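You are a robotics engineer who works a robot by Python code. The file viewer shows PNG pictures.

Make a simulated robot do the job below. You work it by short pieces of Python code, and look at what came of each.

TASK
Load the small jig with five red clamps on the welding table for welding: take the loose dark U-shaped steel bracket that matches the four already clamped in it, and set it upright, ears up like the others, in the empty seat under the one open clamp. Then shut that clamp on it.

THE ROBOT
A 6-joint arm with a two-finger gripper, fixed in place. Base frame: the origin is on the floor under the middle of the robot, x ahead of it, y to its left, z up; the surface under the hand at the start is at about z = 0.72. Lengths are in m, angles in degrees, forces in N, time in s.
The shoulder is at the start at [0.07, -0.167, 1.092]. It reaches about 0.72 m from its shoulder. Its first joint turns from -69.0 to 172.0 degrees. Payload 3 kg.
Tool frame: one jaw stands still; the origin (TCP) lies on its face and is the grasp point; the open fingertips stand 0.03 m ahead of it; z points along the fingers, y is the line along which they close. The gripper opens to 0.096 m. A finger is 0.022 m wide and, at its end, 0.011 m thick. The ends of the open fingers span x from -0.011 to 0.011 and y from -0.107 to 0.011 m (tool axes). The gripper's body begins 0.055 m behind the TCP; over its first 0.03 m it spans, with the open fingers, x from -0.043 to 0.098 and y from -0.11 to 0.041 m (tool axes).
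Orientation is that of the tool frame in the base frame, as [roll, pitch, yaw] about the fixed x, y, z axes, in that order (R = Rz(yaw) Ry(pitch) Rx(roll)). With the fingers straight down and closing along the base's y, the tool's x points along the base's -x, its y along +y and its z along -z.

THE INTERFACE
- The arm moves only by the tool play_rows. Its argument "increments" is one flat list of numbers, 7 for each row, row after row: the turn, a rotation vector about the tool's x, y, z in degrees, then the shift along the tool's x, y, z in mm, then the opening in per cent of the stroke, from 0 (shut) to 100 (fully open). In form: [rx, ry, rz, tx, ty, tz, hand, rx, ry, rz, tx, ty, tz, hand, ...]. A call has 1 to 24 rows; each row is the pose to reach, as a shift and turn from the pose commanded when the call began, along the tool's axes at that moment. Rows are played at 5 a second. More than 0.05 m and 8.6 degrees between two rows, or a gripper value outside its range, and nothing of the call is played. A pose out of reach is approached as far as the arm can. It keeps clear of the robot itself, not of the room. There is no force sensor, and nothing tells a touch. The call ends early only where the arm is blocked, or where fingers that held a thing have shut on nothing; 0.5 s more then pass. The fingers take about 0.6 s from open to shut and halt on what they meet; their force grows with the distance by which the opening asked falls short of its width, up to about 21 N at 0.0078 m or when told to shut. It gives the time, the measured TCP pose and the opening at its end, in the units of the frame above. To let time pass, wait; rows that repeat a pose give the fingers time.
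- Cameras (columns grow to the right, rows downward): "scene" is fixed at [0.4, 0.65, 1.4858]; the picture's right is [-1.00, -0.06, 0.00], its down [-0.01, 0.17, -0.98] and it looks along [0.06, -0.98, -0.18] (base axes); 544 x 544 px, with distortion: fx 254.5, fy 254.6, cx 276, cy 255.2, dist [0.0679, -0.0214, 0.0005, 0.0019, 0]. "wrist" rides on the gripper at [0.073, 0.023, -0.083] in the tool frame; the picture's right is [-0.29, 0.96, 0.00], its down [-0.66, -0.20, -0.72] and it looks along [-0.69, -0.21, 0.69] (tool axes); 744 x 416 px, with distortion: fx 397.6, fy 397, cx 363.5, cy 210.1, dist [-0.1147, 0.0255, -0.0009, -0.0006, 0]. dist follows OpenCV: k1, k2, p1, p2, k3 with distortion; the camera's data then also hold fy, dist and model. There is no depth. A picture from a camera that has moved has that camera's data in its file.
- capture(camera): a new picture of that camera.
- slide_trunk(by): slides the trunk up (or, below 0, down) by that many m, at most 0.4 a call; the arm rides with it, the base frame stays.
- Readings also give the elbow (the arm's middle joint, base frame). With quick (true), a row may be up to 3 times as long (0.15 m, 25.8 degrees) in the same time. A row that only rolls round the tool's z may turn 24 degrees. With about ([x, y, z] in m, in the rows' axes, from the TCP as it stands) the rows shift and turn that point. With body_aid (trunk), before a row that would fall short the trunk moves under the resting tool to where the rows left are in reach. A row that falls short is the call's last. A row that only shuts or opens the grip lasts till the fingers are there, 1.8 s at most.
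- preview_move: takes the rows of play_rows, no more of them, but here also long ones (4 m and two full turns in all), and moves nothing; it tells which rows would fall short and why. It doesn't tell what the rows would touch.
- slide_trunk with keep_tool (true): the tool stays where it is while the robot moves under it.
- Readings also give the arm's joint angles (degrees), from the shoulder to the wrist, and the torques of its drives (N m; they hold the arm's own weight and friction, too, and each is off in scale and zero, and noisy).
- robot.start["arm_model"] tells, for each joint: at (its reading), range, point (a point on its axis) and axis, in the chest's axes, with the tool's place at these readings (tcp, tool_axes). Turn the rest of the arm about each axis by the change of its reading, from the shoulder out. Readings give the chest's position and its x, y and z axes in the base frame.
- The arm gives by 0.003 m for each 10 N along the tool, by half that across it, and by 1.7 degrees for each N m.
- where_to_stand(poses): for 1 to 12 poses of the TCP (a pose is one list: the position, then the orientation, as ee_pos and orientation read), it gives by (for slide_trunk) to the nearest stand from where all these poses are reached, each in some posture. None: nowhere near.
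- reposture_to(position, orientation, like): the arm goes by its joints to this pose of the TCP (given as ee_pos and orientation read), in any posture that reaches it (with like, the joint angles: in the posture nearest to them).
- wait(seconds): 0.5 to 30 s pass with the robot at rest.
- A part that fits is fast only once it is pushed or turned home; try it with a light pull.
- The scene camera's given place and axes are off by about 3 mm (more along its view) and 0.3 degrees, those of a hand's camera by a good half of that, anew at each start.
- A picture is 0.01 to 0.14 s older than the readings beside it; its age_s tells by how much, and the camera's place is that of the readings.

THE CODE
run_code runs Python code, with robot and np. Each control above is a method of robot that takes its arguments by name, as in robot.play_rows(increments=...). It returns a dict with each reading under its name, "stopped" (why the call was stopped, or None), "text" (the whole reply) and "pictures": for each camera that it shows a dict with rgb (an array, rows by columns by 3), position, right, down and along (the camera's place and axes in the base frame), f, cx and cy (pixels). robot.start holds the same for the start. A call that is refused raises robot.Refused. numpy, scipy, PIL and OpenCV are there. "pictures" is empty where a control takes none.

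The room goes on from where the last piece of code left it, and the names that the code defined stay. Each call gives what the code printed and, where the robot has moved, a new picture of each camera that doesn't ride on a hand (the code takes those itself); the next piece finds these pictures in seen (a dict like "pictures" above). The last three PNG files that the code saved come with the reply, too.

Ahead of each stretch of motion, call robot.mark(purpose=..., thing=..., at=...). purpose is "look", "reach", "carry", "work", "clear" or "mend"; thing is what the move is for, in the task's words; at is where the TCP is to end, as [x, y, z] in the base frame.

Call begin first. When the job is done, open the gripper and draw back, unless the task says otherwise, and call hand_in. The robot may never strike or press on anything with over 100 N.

Request:
begin()

```text
The code runs in /workdir/runs/start0.
clock: 0.0
ee_pos: [0.3008, -0.421, 1.1039]
orientation: [179.9, 0.0, -180.0]
gripper_width: 0.0961
joint angles: [28.7, 111.1, 0.0, 107.3, 118.4, -111.4, 17.2]
joint torques: [3.6, 7.89, -0.19, -1.37, -0.98, -0.16, -0.11]
elbow: [0.0491, -0.4138, 1.1892]
trunk travel left (down, up): [-0.669, 0.271]
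chest position: [-0.0003, -0.0029, 1.0917]
chest axes: [[1.0, 0.0004, 0.0001], [-0.0004, 1.0, 0.0028], [-0.0001, -0.0028, 1.0]]
at 0 s; pictures: scene
```

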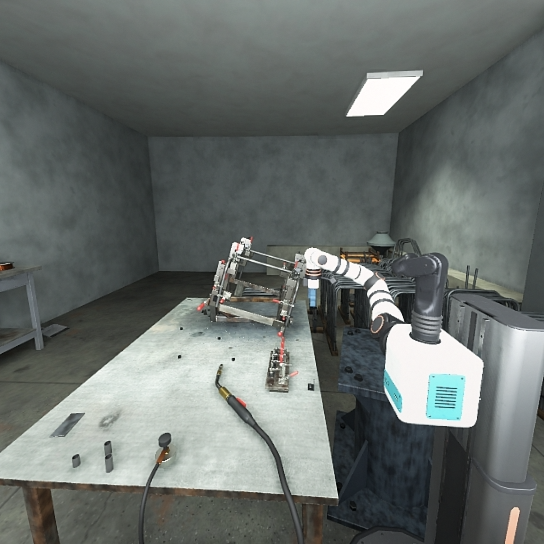

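```python
from PIL import Image
import cv2
print(robot.start.keys())
print(robot.start['arm_model'])
s=robot.capture(camera='scene'); w=robot.capture(camera='wrist')
S0=s['pictures']['scene']; W0=w['pictures']['wrist']
print({k:v for k,v in S0.items() if k!='rgb'}); print({k:v for k,v in W0.items() if k!='rgb'})
Image.fromarray(S0['rgb']).crop((220,290,360,430)).resize((1120,1120),Image.BICUBIC).save('a.png')
Image.fromarray(W0['rgb']).resize((1488,832),Image.BICUBIC).save('b.png')
Image.fromarray(S0['rgb']).crop((0,220,360,540)).resize((1440,1280),Image.BICUBIC).save('c.png')
```

```text
dict_keys(['stopped', 'text', 'clock', 'ee_pos', 'orientation', 'gripper_width', 'joint angles', 'joint torques', 'elbow', 'trunk travel left (down, up)', 'chest position', 'chest axes', 'pictures', 'arm_model'])
{'at': [28.72, 111.14, 0.0, 107.26, 118.43, -111.44, 17.23], 'range': [[-66.0, 170.0], [-23.0, 147.0], [0.0, 0.0], [2.0, 144.0], [-164.0, 164.0], [-115.0, 115.0], [-172.0, 172.0]], 'point': [[0.0701, -0.0996, 0.0002], [0.0701, -0.1639, 0.0004], [0.0564, -0.2373, 0.0255], [0.0488, -0.4085, 0.0974], [0.1258, -0.4098, 0.1402], [0.3007, -0.4148, 0.2051], [0.3007, -0.415, 0.1501]], 'axis': [[0.0, -1.0, 0.0028], [-0.877, -0.0013, -0.4804], [0.0, 0.0, 0.0], [-0.4481, 0.3629, 0.817], [0.8889, 0.2778, 0.3642], [0.2967, -0.955, 0.0042], [-0.0001, -0.0044, -1.0]], 'slides': [False, False, False, False, False, False, False], 'tcp': [0.3007, -0.4156, 0.0152], 'tool_axes': [[-1.0, -0.0004, 0.0001], [-0.0004, 1.0, -0.0044], [-0.0001, -0.0044, -1.0]]}
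{'position': array([0.4   , 0.65  , 1.4858]), 'right': array([-0.9982, -0.0607,  0.    ]), 'down': array([-0.0106,  0.175 , -0.9845]), 'along': array([ 0.0598, -0.9827, -0.1753]), 'f': 254.5, 'cx': 276.0, 'cy': 255.2, 'fy': 254.6, 'dist': array([ 0.0679, -0.0214,  0.0005,  0.0019,  0.    ]), 'model': 'radial', 'age_s': 0.033}
{'position': array([ 0.2289, -0.3999,  1.188 ]), 'right': array([2.930e-01, 9.561e-01, 9.000e-04]), 'down': array([ 0.6599, -0.2029,  0.7235]), 'along': array([ 0.6918, -0.2114, -0.6904]), 'f': 397.6, 'cx': 363.5, 'cy': 210.1, 'fy': 397.0, 'dist': array([-0.1147,  0.0255, -0.0009, -0.0006,  0.    ]), 'model': 'radial', 'age_s': 0.037}
at 0 s; pictures: a.png, b.png, c.png
```

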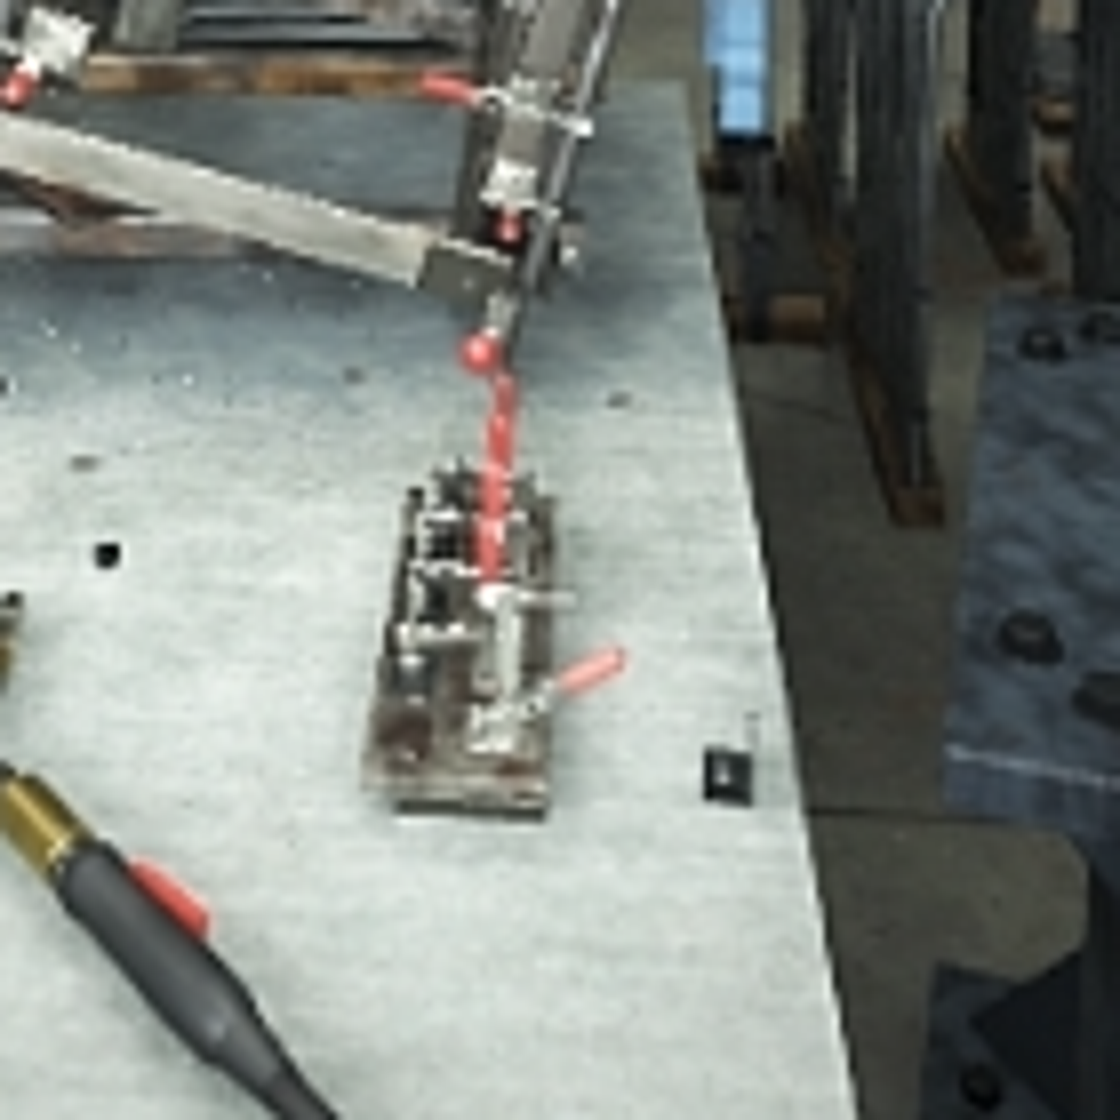

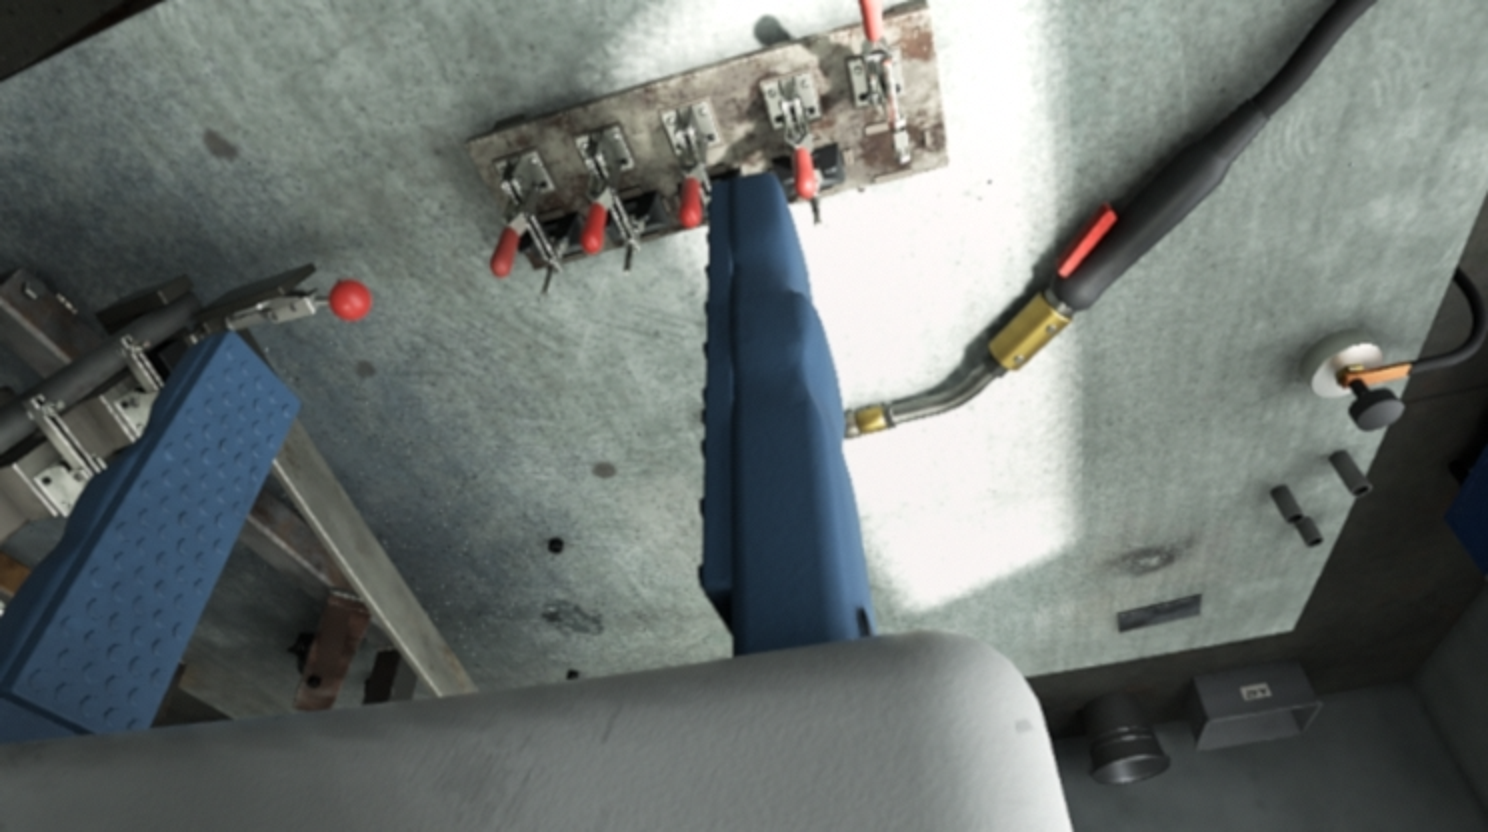

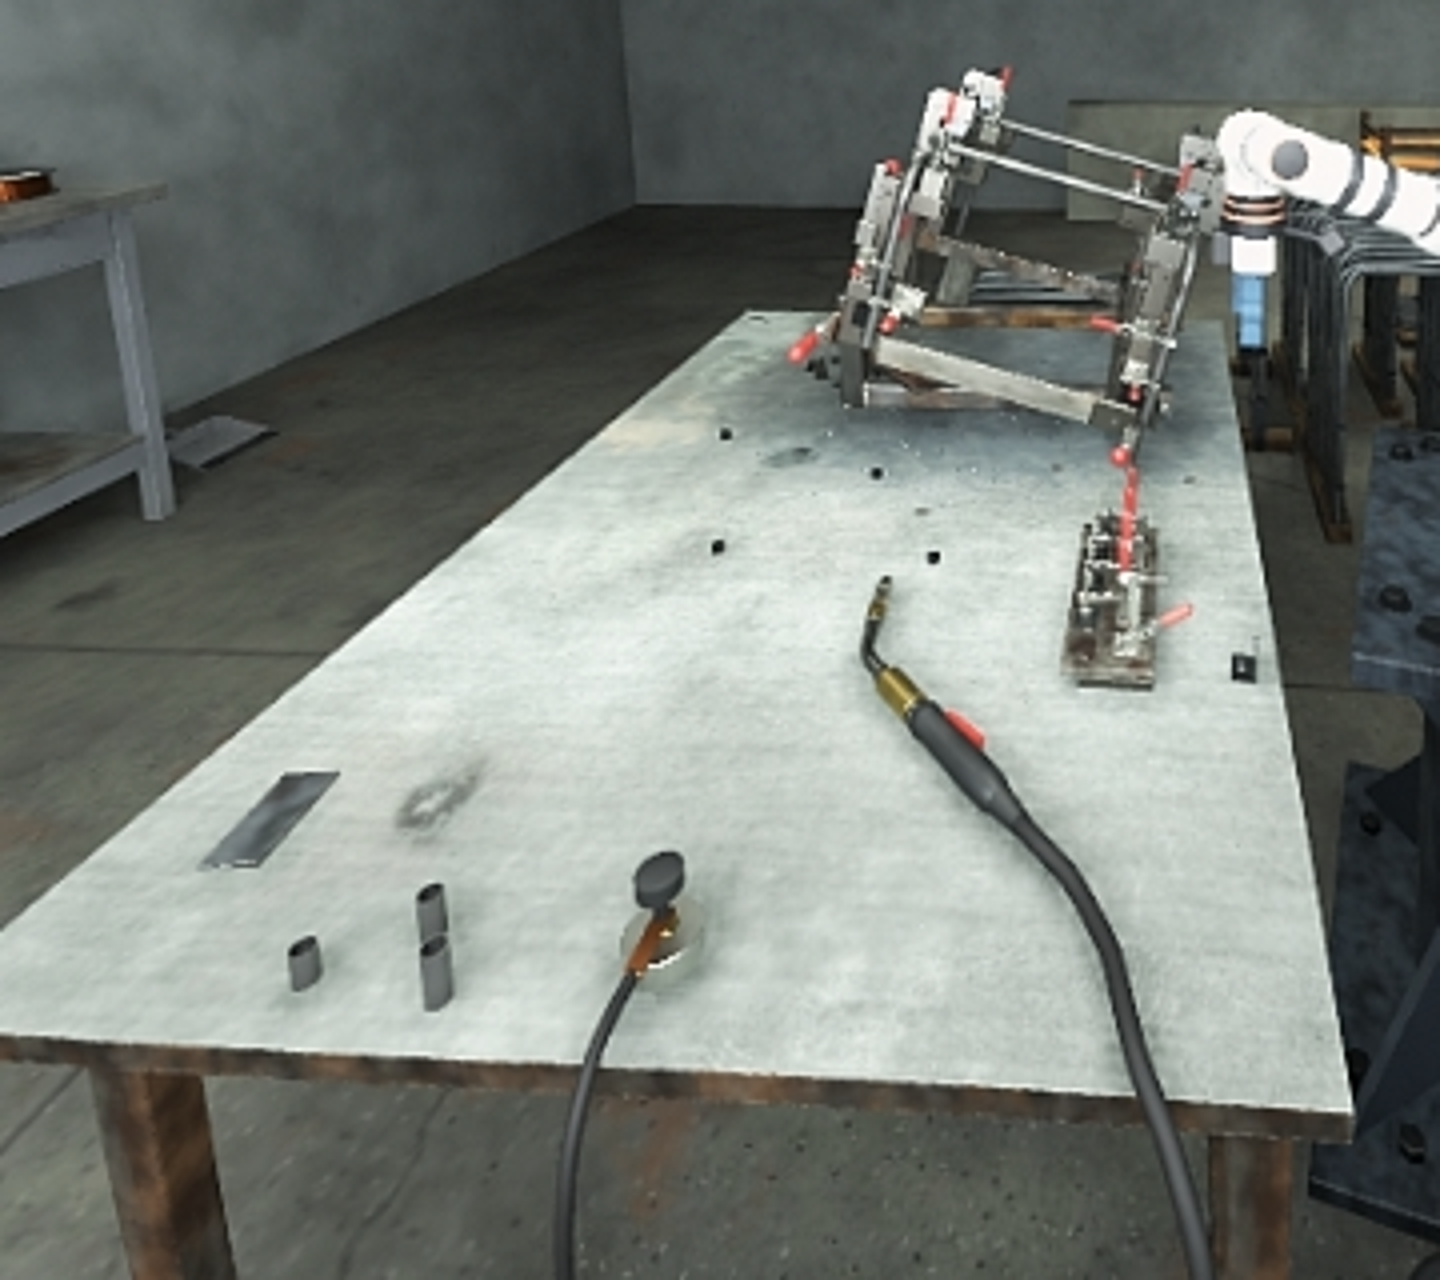

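```python
from scipy.spatial.transform import Rotation as Rot
def K_(P): return np.array([[P['f'],0,P['cx']],[0,P['fy'],P['cy']],[0,0,1.]])
def Rc(P):
    M=np.array([P['right'],P['down'],P['along']]); u,s,v=np.linalg.svd(M); return u@v
def ray(P,u,v):
    p=cv2.undistortPointsIter(np.array([[[u,v]]],float),K_(P),np.array(P['dist']),None,None,(3,100,1e-9))[0,0]
    d=Rc(P).T@np.array([p[0],p[1],1]); return d/np.linalg.norm(d)
def onz(P,u,v,z):
    d=ray(P,u,v); o=np.array(P['position']); return o+d*(z-o[2])/d[2]
def proj(P,X):
    X=np.atleast_2d(np.array(X,float)); c=(X-np.array(P['position']))@Rc(P).T
    return cv2.projectPoints(c,np.zeros(3),np.zeros(3),K_(P),np.array(P['dist']))[0][:,0]
def tri(obs):
    A=np.zeros((3,3));b=np.zeros(3)
    for P,u,v in obs:
        d=ray(P,u,v);M=np.eye(3)-np.outer(d,d);A+=M;b+=M@np.array(P['position'])
    X=np.linalg.solve(A,b)
    return X,[np.round(proj(P,X)[0]-[u,v],1) for P,u,v in obs]
def crop(P,box,sc,name,gam=1.0,grid=True):
    from PIL import ImageDraw
    a=P['rgb']
    if gam!=1: a=(255*(a/255.)**gam).astype(np.uint8)
    im=Image.fromarray(a).crop(box).resize(((box[2]-box[0])*sc,(box[3]-box[1])*sc),Image.BICUBIC)
    if grid:
        d=ImageDraw.Draw(im); st=10 if sc>=5 else 50
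        for x in range((box[0]//st+1)*st,box[2],st):
            X=(x-box[0]+.5)*sc; d.line([X,0,X,8],fill='yellow'); d.text((X-8,9),str(x),fill='yellow')
        for y in range((box[1]//st+1)*st,box[3],st):
            Y=(y-box[1]+.5)*sc; d.line([0,Y,8,Y],fill='yellow'); d.text((10,Y-5),str(y),fill='yellow')
    im.save(name); return im
np.set_printoptions(precision=4,suppress=True)
print('bracket',onz(S0,310.5,388,0.72))
for n,a,b in [('corner',(265,388),(474,82)),('corner2',(288,388),(463,0)),('ball',(279.5,333.5),(175,150)),('torch',(220.5,364.5),(0,0))]:
    print(n,tri([(S0,*a),(W0,*b)]))
print(onz(S0,288,391.5,.72),onz(S0,269,391.5,.72))
crop(W0,(340,0,500,130),8,'a.png')
crop(W0,(220,30,380,160),8,'b.png')
crop(S0,(255,350,325,400),18,'c.png')
```

```text
bracket [ 0.3121 -0.3657  0.72  ]
corner (array([ 0.5063, -0.3377,  0.7299]), [array([0.4, 0.3]), array([-0.1,  1.6])])
corner2 (array([ 0.4043, -0.3385,  0.7327]), [array([1.2, 0.6]), array([-0.2,  5.4])])
ball (array([ 0.462 , -0.7347,  0.7746]), [array([0.4, 0.4]), array([-0.1,  2.3])])
torch (array([ 0.4035, -0.0836,  1.2322]), [array([ 69.2, -68.9]), array([8725362.1, 2046088.2])])
[ 0.4094 -0.3374  0.72  ] [ 0.4903 -0.3322  0.72  ]
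at 0 s; pictures: a.png, b.png, c.png
```

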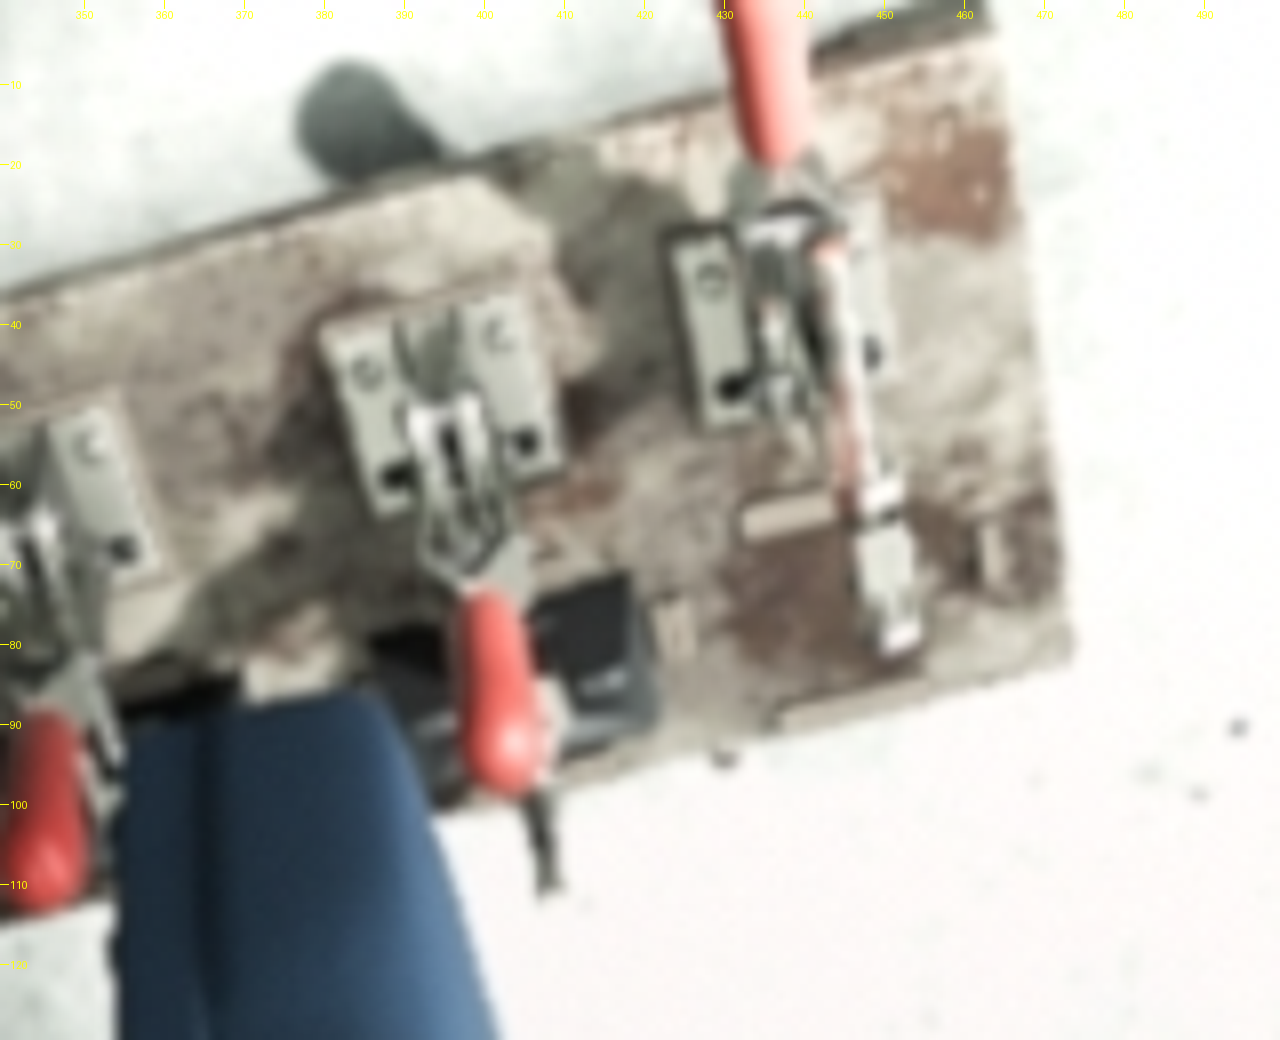

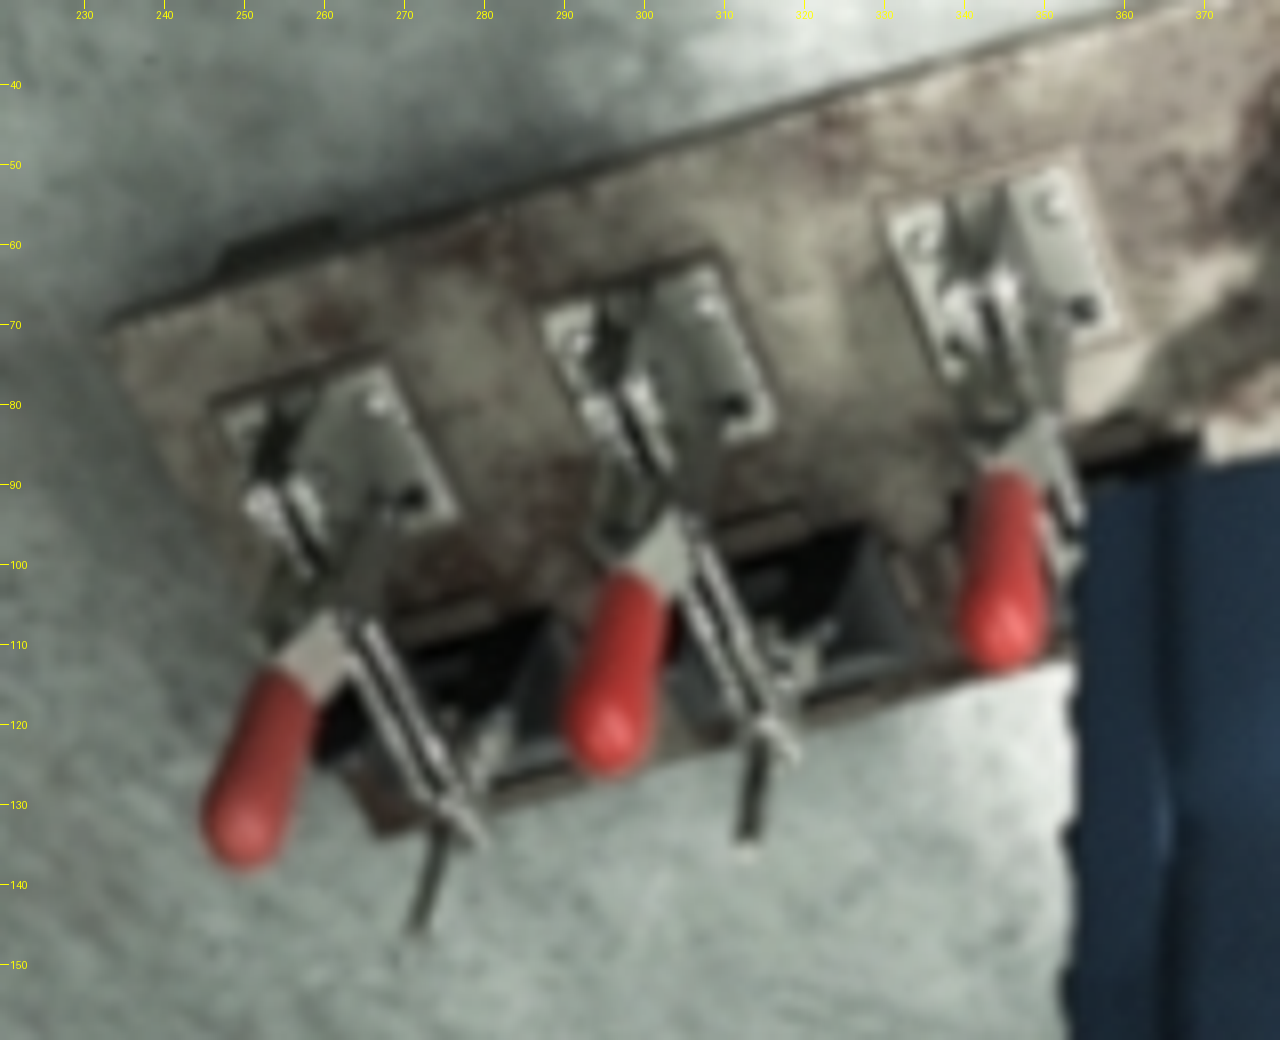

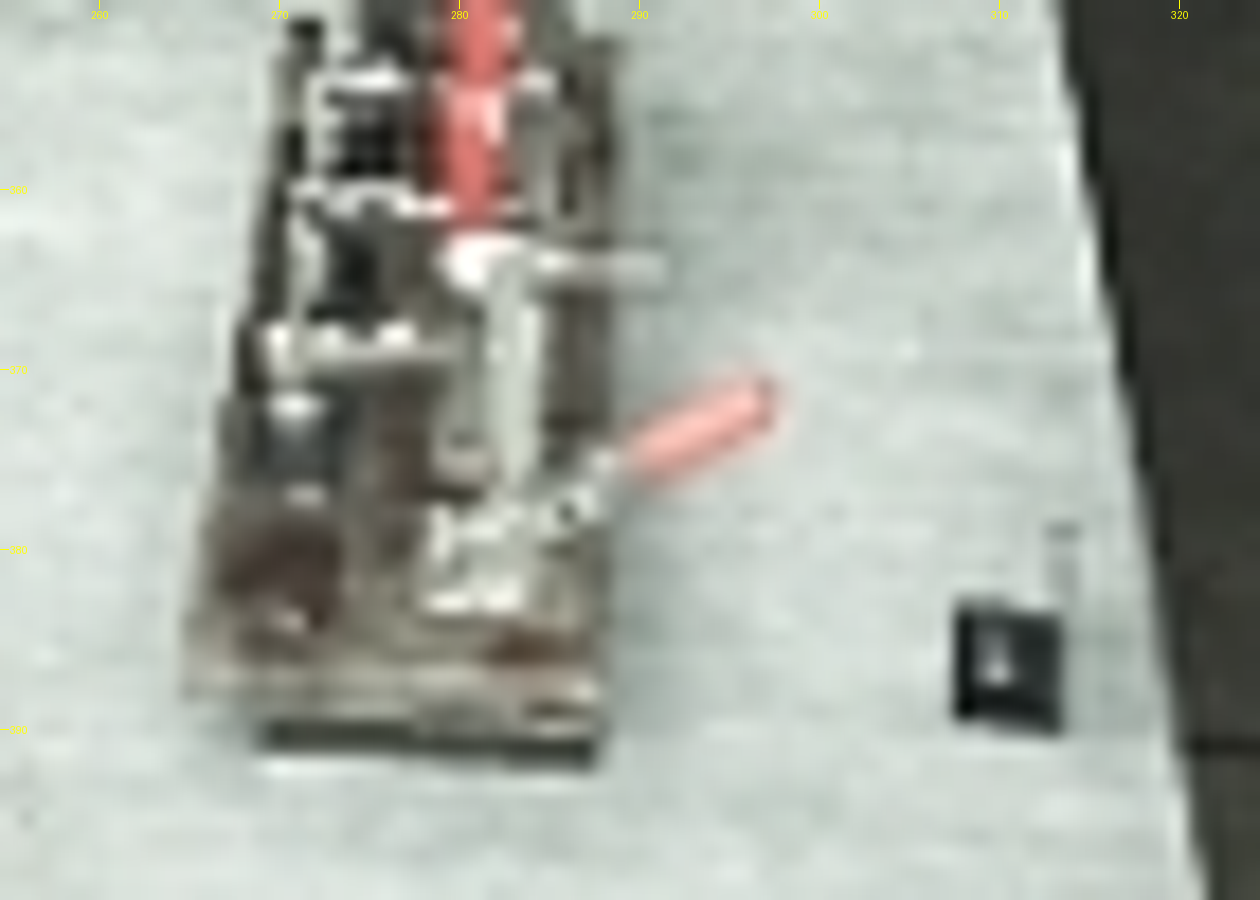

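```python
for n,a,b in [('pad',(279.3,364),(452,80)),('h4top',(281,355),(403,93)),('h5base',(289.5,375.5),(436,20)),('c++',(264.7,386.5),(473.5,82)),('c-+',(288,387.5),(464,3.5)),('fence+y',(270.5,383.5),(463,68.5)),('fence-y',(271.5,377),(424,77)),('sp4top',(270.8,361),(408,111)),('armtop',(283,364),(449,63))]:
    print(n,tri([(S0,*a),(W0,*b)]))
for z in (0.735,0.74):
  for n,p in [('f+y',(463,68.5)),('f-y',(425,77)),('f-x a',(432.5,65)),('f+x a',(437,90)),('f+x b',(456,85)),('br4 c',(418,71)),('br4 c2',(385,79)),('c++',(473.5,82)),('c-+',(464,3.5)),('c--',(233,71)),('c+-',(267,134)),('b4',(379.5,39.5)),('b3',(330,55)),('b2',(287,68.5)),('b1',(246.5,80.5)),('b5',(423.5,29))]:
    print(z,n,onz(W0,*p,z))
AM=robot.start['arm_model']
def fk(q,chest=None):
    if chest is None: chest=np.array(robot.start['chest position'])
    CA=np.array(robot.start['chest axes']).T
    R=np.eye(3);t=np.zeros(3);pts=[]
    for i in range(7):
        a=np.array(AM['axis'][i]);p=np.array(AM['point'][i])
        pts.append(chest+CA@(R@p+t))
        if np.linalg.norm(a)<.5: continue
        Ri=Rot.from_rotvec(a/np.linalg.norm(a)*np.radians(q[i]-AM['at'][i])).as_matrix()
        t=R@(p-Ri@p)+t;R=R@Ri
    return chest+CA@(R@np.array(AM['tcp'])+t),CA@R@np.array(AM['tool_axes']).T,np.array(pts)
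from scipy.optimize import least_squares
idx=[0,1,3,4,5,6];lo=np.array(AM['range'])[idx,0];hi=np.array(AM['range'])[idx,1]
def ik(p,R,q0,dz=0,lim=True):
    ch=np.array(robot.start['chest position'])+[0,0,dz]
    def f(x):
        q=np.zeros(7);q[idx]=x;P,Q,_=fk(q,ch);return np.r_[(P-p)*1000,Rot.from_matrix(Q@R.T).as_rotvec()*200]
    x0=np.array(q0,float)[idx]
    r=least_squares(f,np.clip(x0,lo+.01,hi-.01),bounds=(lo,hi)) if lim else least_squares(f,x0)
    q=np.zeros(7);q[idx]=r.x;return q,np.linalg.norm(r.fun)
print(fk(robot.start['joint angles']))
def E(r,p,y): return Rot.from_euler('xyz',[r,p,y],degrees=True).as_matrix()
for yaw in (180,90,0,-90):
  for p in ([.312,-.38,.755],[.49,-.39,.775]):
    print(yaw,p,robot.where_to_stand(poses=[p+[180,0,yaw]])['text'])
```

```text
pad (array([ 0.4454, -0.3718,  0.8198]), [array([0.6, 0.5]), array([-0.2,  3.3])])
h4top (array([ 0.4398, -0.4226,  0.8308]), [array([0.7, 0.5]), array([-0.1,  3.7])])
h5base (array([ 0.401 , -0.373 ,  0.7675]), [array([0.6, 0.3]), array([-0.1,  2.7])])
c++ (array([ 0.506 , -0.3393,  0.7342]), [array([0.8, 0.6]), array([-0.2,  3.3])])
c-+ (array([ 0.4057, -0.3381,  0.7359]), [array([0.9, 0.5]), array([-0.2,  4. ])])
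fence+y (array([ 0.4812, -0.3506,  0.7405]), [array([0.9, 0.7]), array([-0.2,  4.1])])
fence-y (array([ 0.4808, -0.3985,  0.7371]), [array([0.8, 0.6]), array([-0.1,  3.8])])
sp4top (array([ 0.4856, -0.425 ,  0.7968]), [array([0.9, 0.8]), array([-0.2,  4.7])])
armtop (array([ 0.4279, -0.3721,  0.8195]), [array([0.9, 0.7]), array([-0.2,  5. ])])
0.735 f+y [ 0.479 -0.349  0.735]
0.735 f-y [ 0.4772 -0.3961  0.735 ]
0.735 f-x a [ 0.4641 -0.3842  0.735 ]
0.735 f+x a [ 0.4993 -0.3849  0.735 ]
0.735 f+x b [ 0.499  -0.3606  0.735 ]
0.735 br4 c [ 0.4669 -0.4027  0.735 ]
0.735 br4 c2 [ 0.4657 -0.4442  0.735 ]
0.735 c++ [ 0.5009 -0.3386  0.735 ]
0.735 c-+ [ 0.4017 -0.3372  0.735 ]
0.735 c-- [ 0.3986 -0.6193  0.735 ]
0.735 c+- [ 0.4974 -0.6216  0.735 ]
0.735 b4 [ 0.4153 -0.4372  0.735 ]
0.735 b3 [ 0.4162 -0.4984  0.735 ]
0.735 b2 [ 0.4166 -0.5543  0.735 ]
0.735 b1 [ 0.4155 -0.6095  0.735 ]
0.735 b5 [ 0.4176 -0.3859  0.735 ]
0.74 f+y [ 0.4762 -0.3496  0.74  ]
0.74 f-y [ 0.4745 -0.3961  0.74  ]
0.74 f-x a [ 0.4615 -0.3844  0.74  ]
0.74 f+x a [ 0.4963 -0.3851  0.74  ]
0.74 f+x b [ 0.496 -0.361  0.74 ]
0.74 br4 c [ 0.4643 -0.4027  0.74  ]
0.74 br4 c2 [ 0.4631 -0.4437  0.74  ]
0.74 c++ [ 0.4979 -0.3393  0.74  ]
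0.74 c-+ [ 0.3998 -0.3379  0.74  ]
0.74 c-- [ 0.3968 -0.6168  0.74  ]
0.74 c+- [ 0.4944 -0.6192  0.74  ]
0.74 b4 [ 0.4132 -0.4368  0.74  ]
0.74 b3 [ 0.4142 -0.4973  0.74  ]
0.74 b2 [ 0.4145 -0.5526  0.74  ]
0.74 b1 [ 0.4135 -0.6072  0.74  ]
0.74 b5 [ 0.4155 -0.3861  0.74  ]
(array([ 0.3008, -0.4183,  1.1055]), array([[-1.    , -0.002 ,  0.0002],
       [-0.002 ,  1.    , -0.0016],
       [-0.0002, -0.0016, -1.    ]]), array([[ 0.0698, -0.1025,  1.0916],
       [ 0.0699, -0.1668,  1.0916],
       [ 0.0562, -0.2403,  1.1165],
       [ 0.0488, -0.4117,  1.1878],
       [ 0.1258, -0.4131,  1.2306],
       [ 0.3007, -0.418 ,  1.2954],
       [ 0.3007, -0.4181,  1.2404]]))
180 [0.312, -0.38, 0.755] by: 0.1
180 [0.49, -0.39, 0.775] by: -0.1
90 [0.312, -0.38, 0.755] by: 0.1
90 [0.49, -0.39, 0.775] by: -0.1
0 [0.312, -0.38, 0.755] by: 0.1
0 [0.49, -0.39, 0.775] by: -0.1
-90 [0.312, -0.38, 0.755] by: 0.1
-90 [0.49, -0.39, 0.775] by: -0.1
at 0 s; pictures: scene
```

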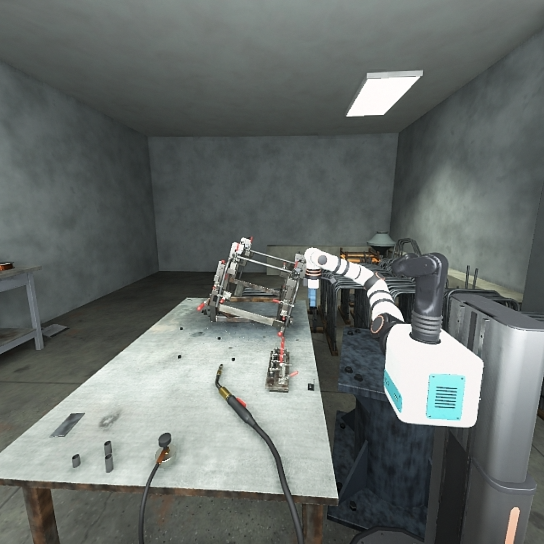

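```python
np.set_printoptions(precision=4,suppress=True,linewidth=150)
q0=robot.start['joint angles']
for dz in (0.1,0,-0.1,-0.2):
  for p in ([.30,-.40,.95],[.312,-.38,.755],[.48,-.39,.77],[.48,-.39,.88],[.35,-.37,.78]):
    q=q0
    for yaw in (180,):
        q,e=ik(np.array(p),E(180,0,yaw),q,dz)
        print(dz,p,yaw,q.round(0),round(e,1))
print(robot.where_to_stand(poses=[[.312,-.38,.755,180,0,180],[.48,-.39,.77,180,0,180]])['text'])
print(robot.preview_move(increments=[0,0,0,-12,50,348,100])['text'])
print(robot.preview_move(increments=[0,0,0,-180,50,335,100])['text'])
```

```text
0.1 [0.3, -0.4, 0.95] 180 [-12.  89.   0. 116.  87. -89.  26.] 47.0
0.1 [0.312, -0.38, 0.755] 180 [-15.  41.   0. 101.  40. -84.   7.] 0.0
0.1 [0.48, -0.39, 0.77] 180 [ 41.  20.   0.  38.  15. -82. -16.] 0.0
0.1 [0.48, -0.39, 0.88] 180 [  38.   25.    0.   67.   21. -106.  -10.] 0.0
0.1 [0.35, -0.37, 0.78] 180 [ -4.  36.   0.  99.  36. -93.   5.] 0.0
0 [0.3, -0.4, 0.95] 180 [  10.   93.    0.  116.  100. -106.   27.] 47.9
0 [0.312, -0.38, 0.755] 180 [-30.  84.   0. 119.  70. -69.  31.] 10.3
0 [0.48, -0.39, 0.77] 180 [  38.   25.    0.   65.   20. -104.  -11.] 0.0
0 [0.48, -0.39, 0.88] 180 [-47. 147.   0.  83. 152. -46.  -6.] 19.2
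0 [0.35, -0.37, 0.78] 180 [ -9.  63.   0. 117.  61. -93.  23.] 0.0
-0.1 [0.3, -0.4, 0.95] 180 [  28.  100.    0.  114.  112. -115.   26.] 20.5
-0.1 [0.312, -0.38, 0.755] 180 [-10.  88.   0. 121.  86. -89.  31.] 36.6
-0.1 [0.48, -0.39, 0.77] 180 [-48. 147.   0.  83. 153. -45.  -7.] 19.8
-0.1 [0.48, -0.39, 0.88] 180 [-33. 147.   0.  81. 152. -60.  -6.] 23.2
-0.1 [0.35, -0.37, 0.78] 180 [ -4.  89.   0. 121.  88. -89.  31.] 10.6
-0.2 [0.3, -0.4, 0.95] 180 [  19.  133.    0.  101.  135. -101.    8.] 0.0
-0.2 [0.312, -0.38, 0.755] 180 [  11.   94.    0.  120.  101. -104.   31.] 35.9
-0.2 [0.48, -0.39, 0.77] 180 [-34. 147.   0.  82. 152. -59.  -6.] 22.0
-0.2 [0.48, -0.39, 0.88] 180 [-22. 147.   0.  77. 153. -72.  -8.] 43.4
-0.2 [0.35, -0.37, 0.78] 180 [  15.   94.    0.  120.  101. -102.   31.] 3.4
by: None
would fall short: row 1 (row 1: joint 5 at its end (1 is at the shoulder); short by 0.341 m and 0.0 degrees; the last pose is in reach with the trunk moved by 0.05 m; with body_aid the robot looks for a place from which the rows are in reach)
would fall short: row 1 (row 1: joint 2 at its end (1 is at the shoulder); short by 0.08 m and 0.0 degrees; another posture of the arm reaches the last pose; with body_aid the robot looks for a place from which the rows are in reach)
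at 0 s; pictures: scene
```

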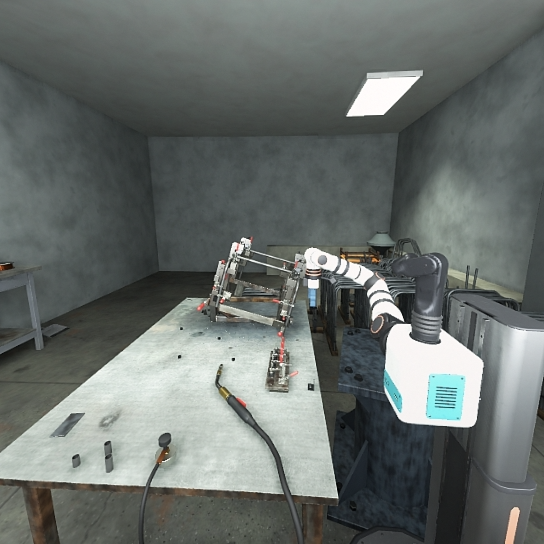

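```python
def RT(th,yaw=0):  # fingers down, wrist leaning to +x by th, then yaw about z
    return Rot.from_euler('z',yaw,degrees=True).as_matrix()@Rot.from_euler('y',th,degrees=True).as_matrix()@E(180,0,180)
def eul(R): return list(Rot.from_matrix(R).as_euler('xyz',degrees=True))
print(RT(18),eul(RT(18)))
qB=[20,30,0,80,25,-95,0]
for th in (12,18):
 for dz in (0,-0.05,-0.1,-0.15):
  for tip in ([.33,-.41,.87],[.312,-.35,.73],[.33,-.35,.83],[.48,-.35,.85],[.48,-.352,.745],[.37,-.367,.78],[.44,-.367,.82]):
    R=RT(th);p=np.array(tip)-0.03*R[:,2]
    q,e=ik(p,R,qB,dz);print(th,dz,tip,q.round(0),round(e,1),fk(q,np.array(robot.start['chest position'])+[0,0,dz])[2][3])
crop(S0,(285,240,365,320),12,'a.png')
crop(S0,(300,230,544,544),4,'b.png',gam=.7)
```

```text
[[-0.9511  0.     -0.309 ]
 [ 0.      1.      0.    ]
 [ 0.309   0.     -0.9511]] [np.float64(180.0), np.float64(-18.0), np.float64(180.0)]
12 0 [0.33, -0.41, 0.87] [   8.   78.    0.  111.   86. -113.   22.] 0.0 [ 0.105  -0.4233  1.0404]
12 0 [0.312, -0.35, 0.73] [  -3.   46.    0.  114.   51. -115.   19.] 0.0 [ 0.087  -0.3541  0.9064]
12 0 [0.33, -0.35, 0.83] [   4.   66.    0.  121.   78. -115.   32.] 5.6 [ 0.1057 -0.4073  0.9889]
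12 0 [0.48, -0.35, 0.85] [  72.   16.    0.   27.    2. -115.  -15.] 25.3 [ 0.3183 -0.239   1.0393]
12 0 [0.48, -0.352, 0.745] [  50.   16.    0.   47.    8. -109.  -12.] 0.0 [ 0.2803 -0.2404  0.9503]
12 0 [0.37, -0.367, 0.78] [   8.   50.    0.  108.   58. -115.   17.] 24.5 [ 0.1206 -0.3683  0.9288]
12 0 [0.44, -0.367, 0.82] [  64.   20.    0.   32.    5. -115.  -18.] 44.4 [ 0.3044 -0.2554  1.0089]
12 -0.05 [0.33, -0.41, 0.87] [  14.   84.    0.  111.   95. -115.   24.] 4.3 [ 0.1029 -0.428   1.0231]
12 -0.05 [0.312, -0.35, 0.73] [  -4.   61.    0.  121.   69. -112.   29.] 0.0 [ 0.0892 -0.3967  0.9134]
12 -0.05 [0.33, -0.35, 0.83] [  10.   75.    0.  123.   90. -115.   36.] 6.6 [ 0.1088 -0.4208  0.9813]
12 -0.05 [0.48, -0.35, 0.85] [  85.   16.    0.   13.   -2. -115.  -16.] 28.0 [ 0.3239 -0.2383  1.049 ]
12 -0.05 [0.48, -0.352, 0.745] [  56.   17.    0.   46.    7. -115.  -13.] 9.5 [ 0.2931 -0.242   0.9224]
12 -0.05 [0.37, -0.367, 0.78] [  10.   61.    0.  114.   72. -115.   24.] 26.8 [ 0.1181 -0.3971  0.922 ]
12 -0.05 [0.44, -0.367, 0.82] [  21.   55.    0.  107.   67. -115.   19.] 69.6 [ 0.1505 -0.3813  0.9106]
12 -0.1 [0.33, -0.41, 0.87] [  19.   92.    0.  111.  103. -115.   24.] 14.1 [ 0.0932 -0.4292  1.0091]
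12 -0.1 [0.312, -0.35, 0.73] [ -6.  84.   0. 124.  89. -99.  35.] 0.0 [ 0.0947 -0.4278  0.961 ]
12 -0.1 [0.33, -0.35, 0.83] [  17.   83.    0.  123.  100. -115.   37.] 12.6 [ 0.1054 -0.4274  0.9697]
12 -0.1 [0.48, -0.35, 0.85] [  31.   57.    0.  109.   74. -115.   24.] 107.6 [ 0.1664 -0.3874  0.8835]
12 -0.1 [0.48, -0.352, 0.745] [  70.   16.    0.   29.    2. -115.  -15.] 23.9 [ 0.3164 -0.2401  0.9325]
12 -0.1 [0.37, -0.367, 0.78] [  14.   70.    0.  116.   83. -115.   29.] 29.8 [ 0.1174 -0.4141  0.9126]
12 -0.1 [0.44, -0.367, 0.82] [  24.   64.    0.  111.   78. -115.   24.] 77.9 [ 0.1426 -0.4018  0.8959]
12 -0.15 [0.33, -0.41, 0.87] [ -3. 131.   0.  99. 132. -93.   7.] 0.0 [ 0.1075 -0.3651  1.1118]
12 -0.15 [0.312, -0.35, 0.73] [  0.  94.   0. 125. 100. -98.  35.] 1.8 [ 0.0975 -0.4287  0.9603]
12 -0.15 [0.33, -0.35, 0.83] [  23.   90.    0.  122.  109. -115.   37.] 24.0 [ 0.0953 -0.4293  0.9526]
12 -0.15 [0.48, -0.35, 0.85] [  35.   63.    0.  111.   82. -115.   28.] 120.4 [ 0.16   -0.4011  0.8599]
12 -0.15 [0.48, -0.352, 0.745] [  84.   16.    0.   14.   -1. -115.  -16.] 27.5 [ 0.3237 -0.2393  0.9428]
12 -0.15 [0.37, -0.367, 0.78] [  19.   78.    0.  118.   93. -115.   31.] 36.5 [ 0.1135 -0.4236  0.8991]
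12 -0.15 [0.44, -0.367, 0.82] [  28.   70.    0.  113.   86. -115.   28.] 88.6 [ 0.1363 -0.4136  0.8759]
18 0 [0.33, -0.41, 0.87] [   8.   78.    0.  110.   87. -115.   22.] 16.3 [ 0.1049 -0.4232  1.0394]
18 0 [0.312, -0.35, 0.73] [  -3.   47.    0.  112.   55. -115.   19.] 16.9 [ 0.0884 -0.3601  0.9128]
18 0 [0.33, -0.35, 0.83] [   4.   68.    0.  120.   82. -115.   32.] 22.0 [ 0.1042 -0.4105  0.9961]
18 0 [0.48, -0.35, 0.85] [  75.   15.    0.   20.   -1. -115.  -15.] 11.5 [ 0.3221 -0.2346  1.0534]
18 0 [0.48, -0.352, 0.745] [ 67.  14.   0.  13.   1. -98. -14.] 0.6 [ 0.3153 -0.2319  1.0194]
18 0 [0.37, -0.367, 0.78] [   7.   52.    0.  107.   61. -115.   17.] 42.5 [ 0.1185 -0.373   0.9342]
18 0 [0.44, -0.367, 0.82] [  69.   18.    0.   23.    1. -115.  -18.] 31.3 [ 0.3124 -0.2497  1.0284]
18 -0.05 [0.33, -0.41, 0.87] [  12.   86.    0.  111.   97. -115.   24.] 20.8 [ 0.1006 -0.4287  1.03  ]
18 -0.05 [0.312, -0.35, 0.73] [  -2.   60.    0.  118.   71. -115.   28.] 14.0 [ 0.093  -0.394   0.9093]
18 -0.05 [0.33, -0.35, 0.83] [   9.   77.    0.  121.   93. -115.   35.] 22.9 [ 0.1066 -0.4226  0.9877]
18 -0.05 [0.48, -0.35, 0.85] [  90.   15.    0.    2.   -5. -112.  -16.] 11.6 [ 0.3235 -0.234   1.0702]
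18 -0.05 [0.48, -0.352, 0.745] [  61.   15.    0.   35.    3. -115.  -14.] 0.0 [ 0.3051 -0.2361  0.9439]
18 -0.05 [0.37, -0.367, 0.78] [   9.   63.    0.  113.   75. -115.   25.] 44.1 [ 0.1153 -0.4009  0.9285]
18 -0.05 [0.44, -0.367, 0.82] [  20.   57.    0.  107.   70. -115.   20.] 87.5 [ 0.1458 -0.3859  0.9154]
18 -0.1 [0.33, -0.41, 0.87] [  16.   94.    0.  111.  105. -115.   24.] 29.7 [ 0.0914 -0.4287  1.0169]
18 -0.1 [0.312, -0.35, 0.73] [   2.   70.    0.  121.   84. -115.   33.] 10.7 [ 0.1008 -0.414   0.9043]
18 -0.1 [0.33, -0.35, 0.83] [  15.   85.    0.  122.  103. -115.   36.] 28.5 [ 0.1029 -0.4282  0.9757]
18 -0.1 [0.48, -0.35, 0.85] [  96.   15.    0.    2.   -6. -115.  -16.] 11.9 [ 0.3198 -0.2335  1.0445]
18 -0.1 [0.48, -0.352, 0.745] [  74.   15.    0.   22.   -0. -115.  -15.] 10.4 [ 0.3209 -0.2356  0.9474]
18 -0.1 [0.37, -0.367, 0.78] [  12.   72.    0.  116.   86. -115.   29.] 46.7 [ 0.1143 -0.4166  0.9189]
18 -0.1 [0.44, -0.367, 0.82] [  23.   65.    0.  111.   81. -115.   25.] 95.3 [ 0.1378 -0.4053  0.9011]
18 -0.15 [0.33, -0.41, 0.87] [-12. 137.   0.  93. 138. -94.   2.] 0.0 [ 0.1371 -0.3444  1.125 ]
18 -0.15 [0.312, -0.35, 0.73] [   8.   79.    0.  123.   95. -115.   36.] 10.9 [ 0.1039 -0.4247  0.8969]
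18 -0.15 [0.33, -0.35, 0.83] [  21.   92.    0.  121.  111. -115.   36.] 39.3 [ 0.0928 -0.4292  0.959 ]
18 -0.15 [0.48, -0.35, 0.85] [  33.   65.    0.  111.   85. -115.   29.] 137.4 [ 0.1543 -0.4045  0.864 ]
18 -0.15 [0.48, -0.352, 0.745] [  90.   15.    0.    2.   -5. -111.  -16.] 11.1 [ 0.3236 -0.2349  0.9677]
18 -0.15 [0.37, -0.367, 0.78] [  17.   80.    0.  117.   95. -115.   31.] 53.0 [ 0.1102 -0.4251  0.9052]
18 -0.15 [0.44, -0.367, 0.82] [  27.   72.    0.  113.   89. -115.   28.] 105.6 [ 0.1313 -0.4163  0.8811]
at 0 s; pictures: a.png, b.png
```

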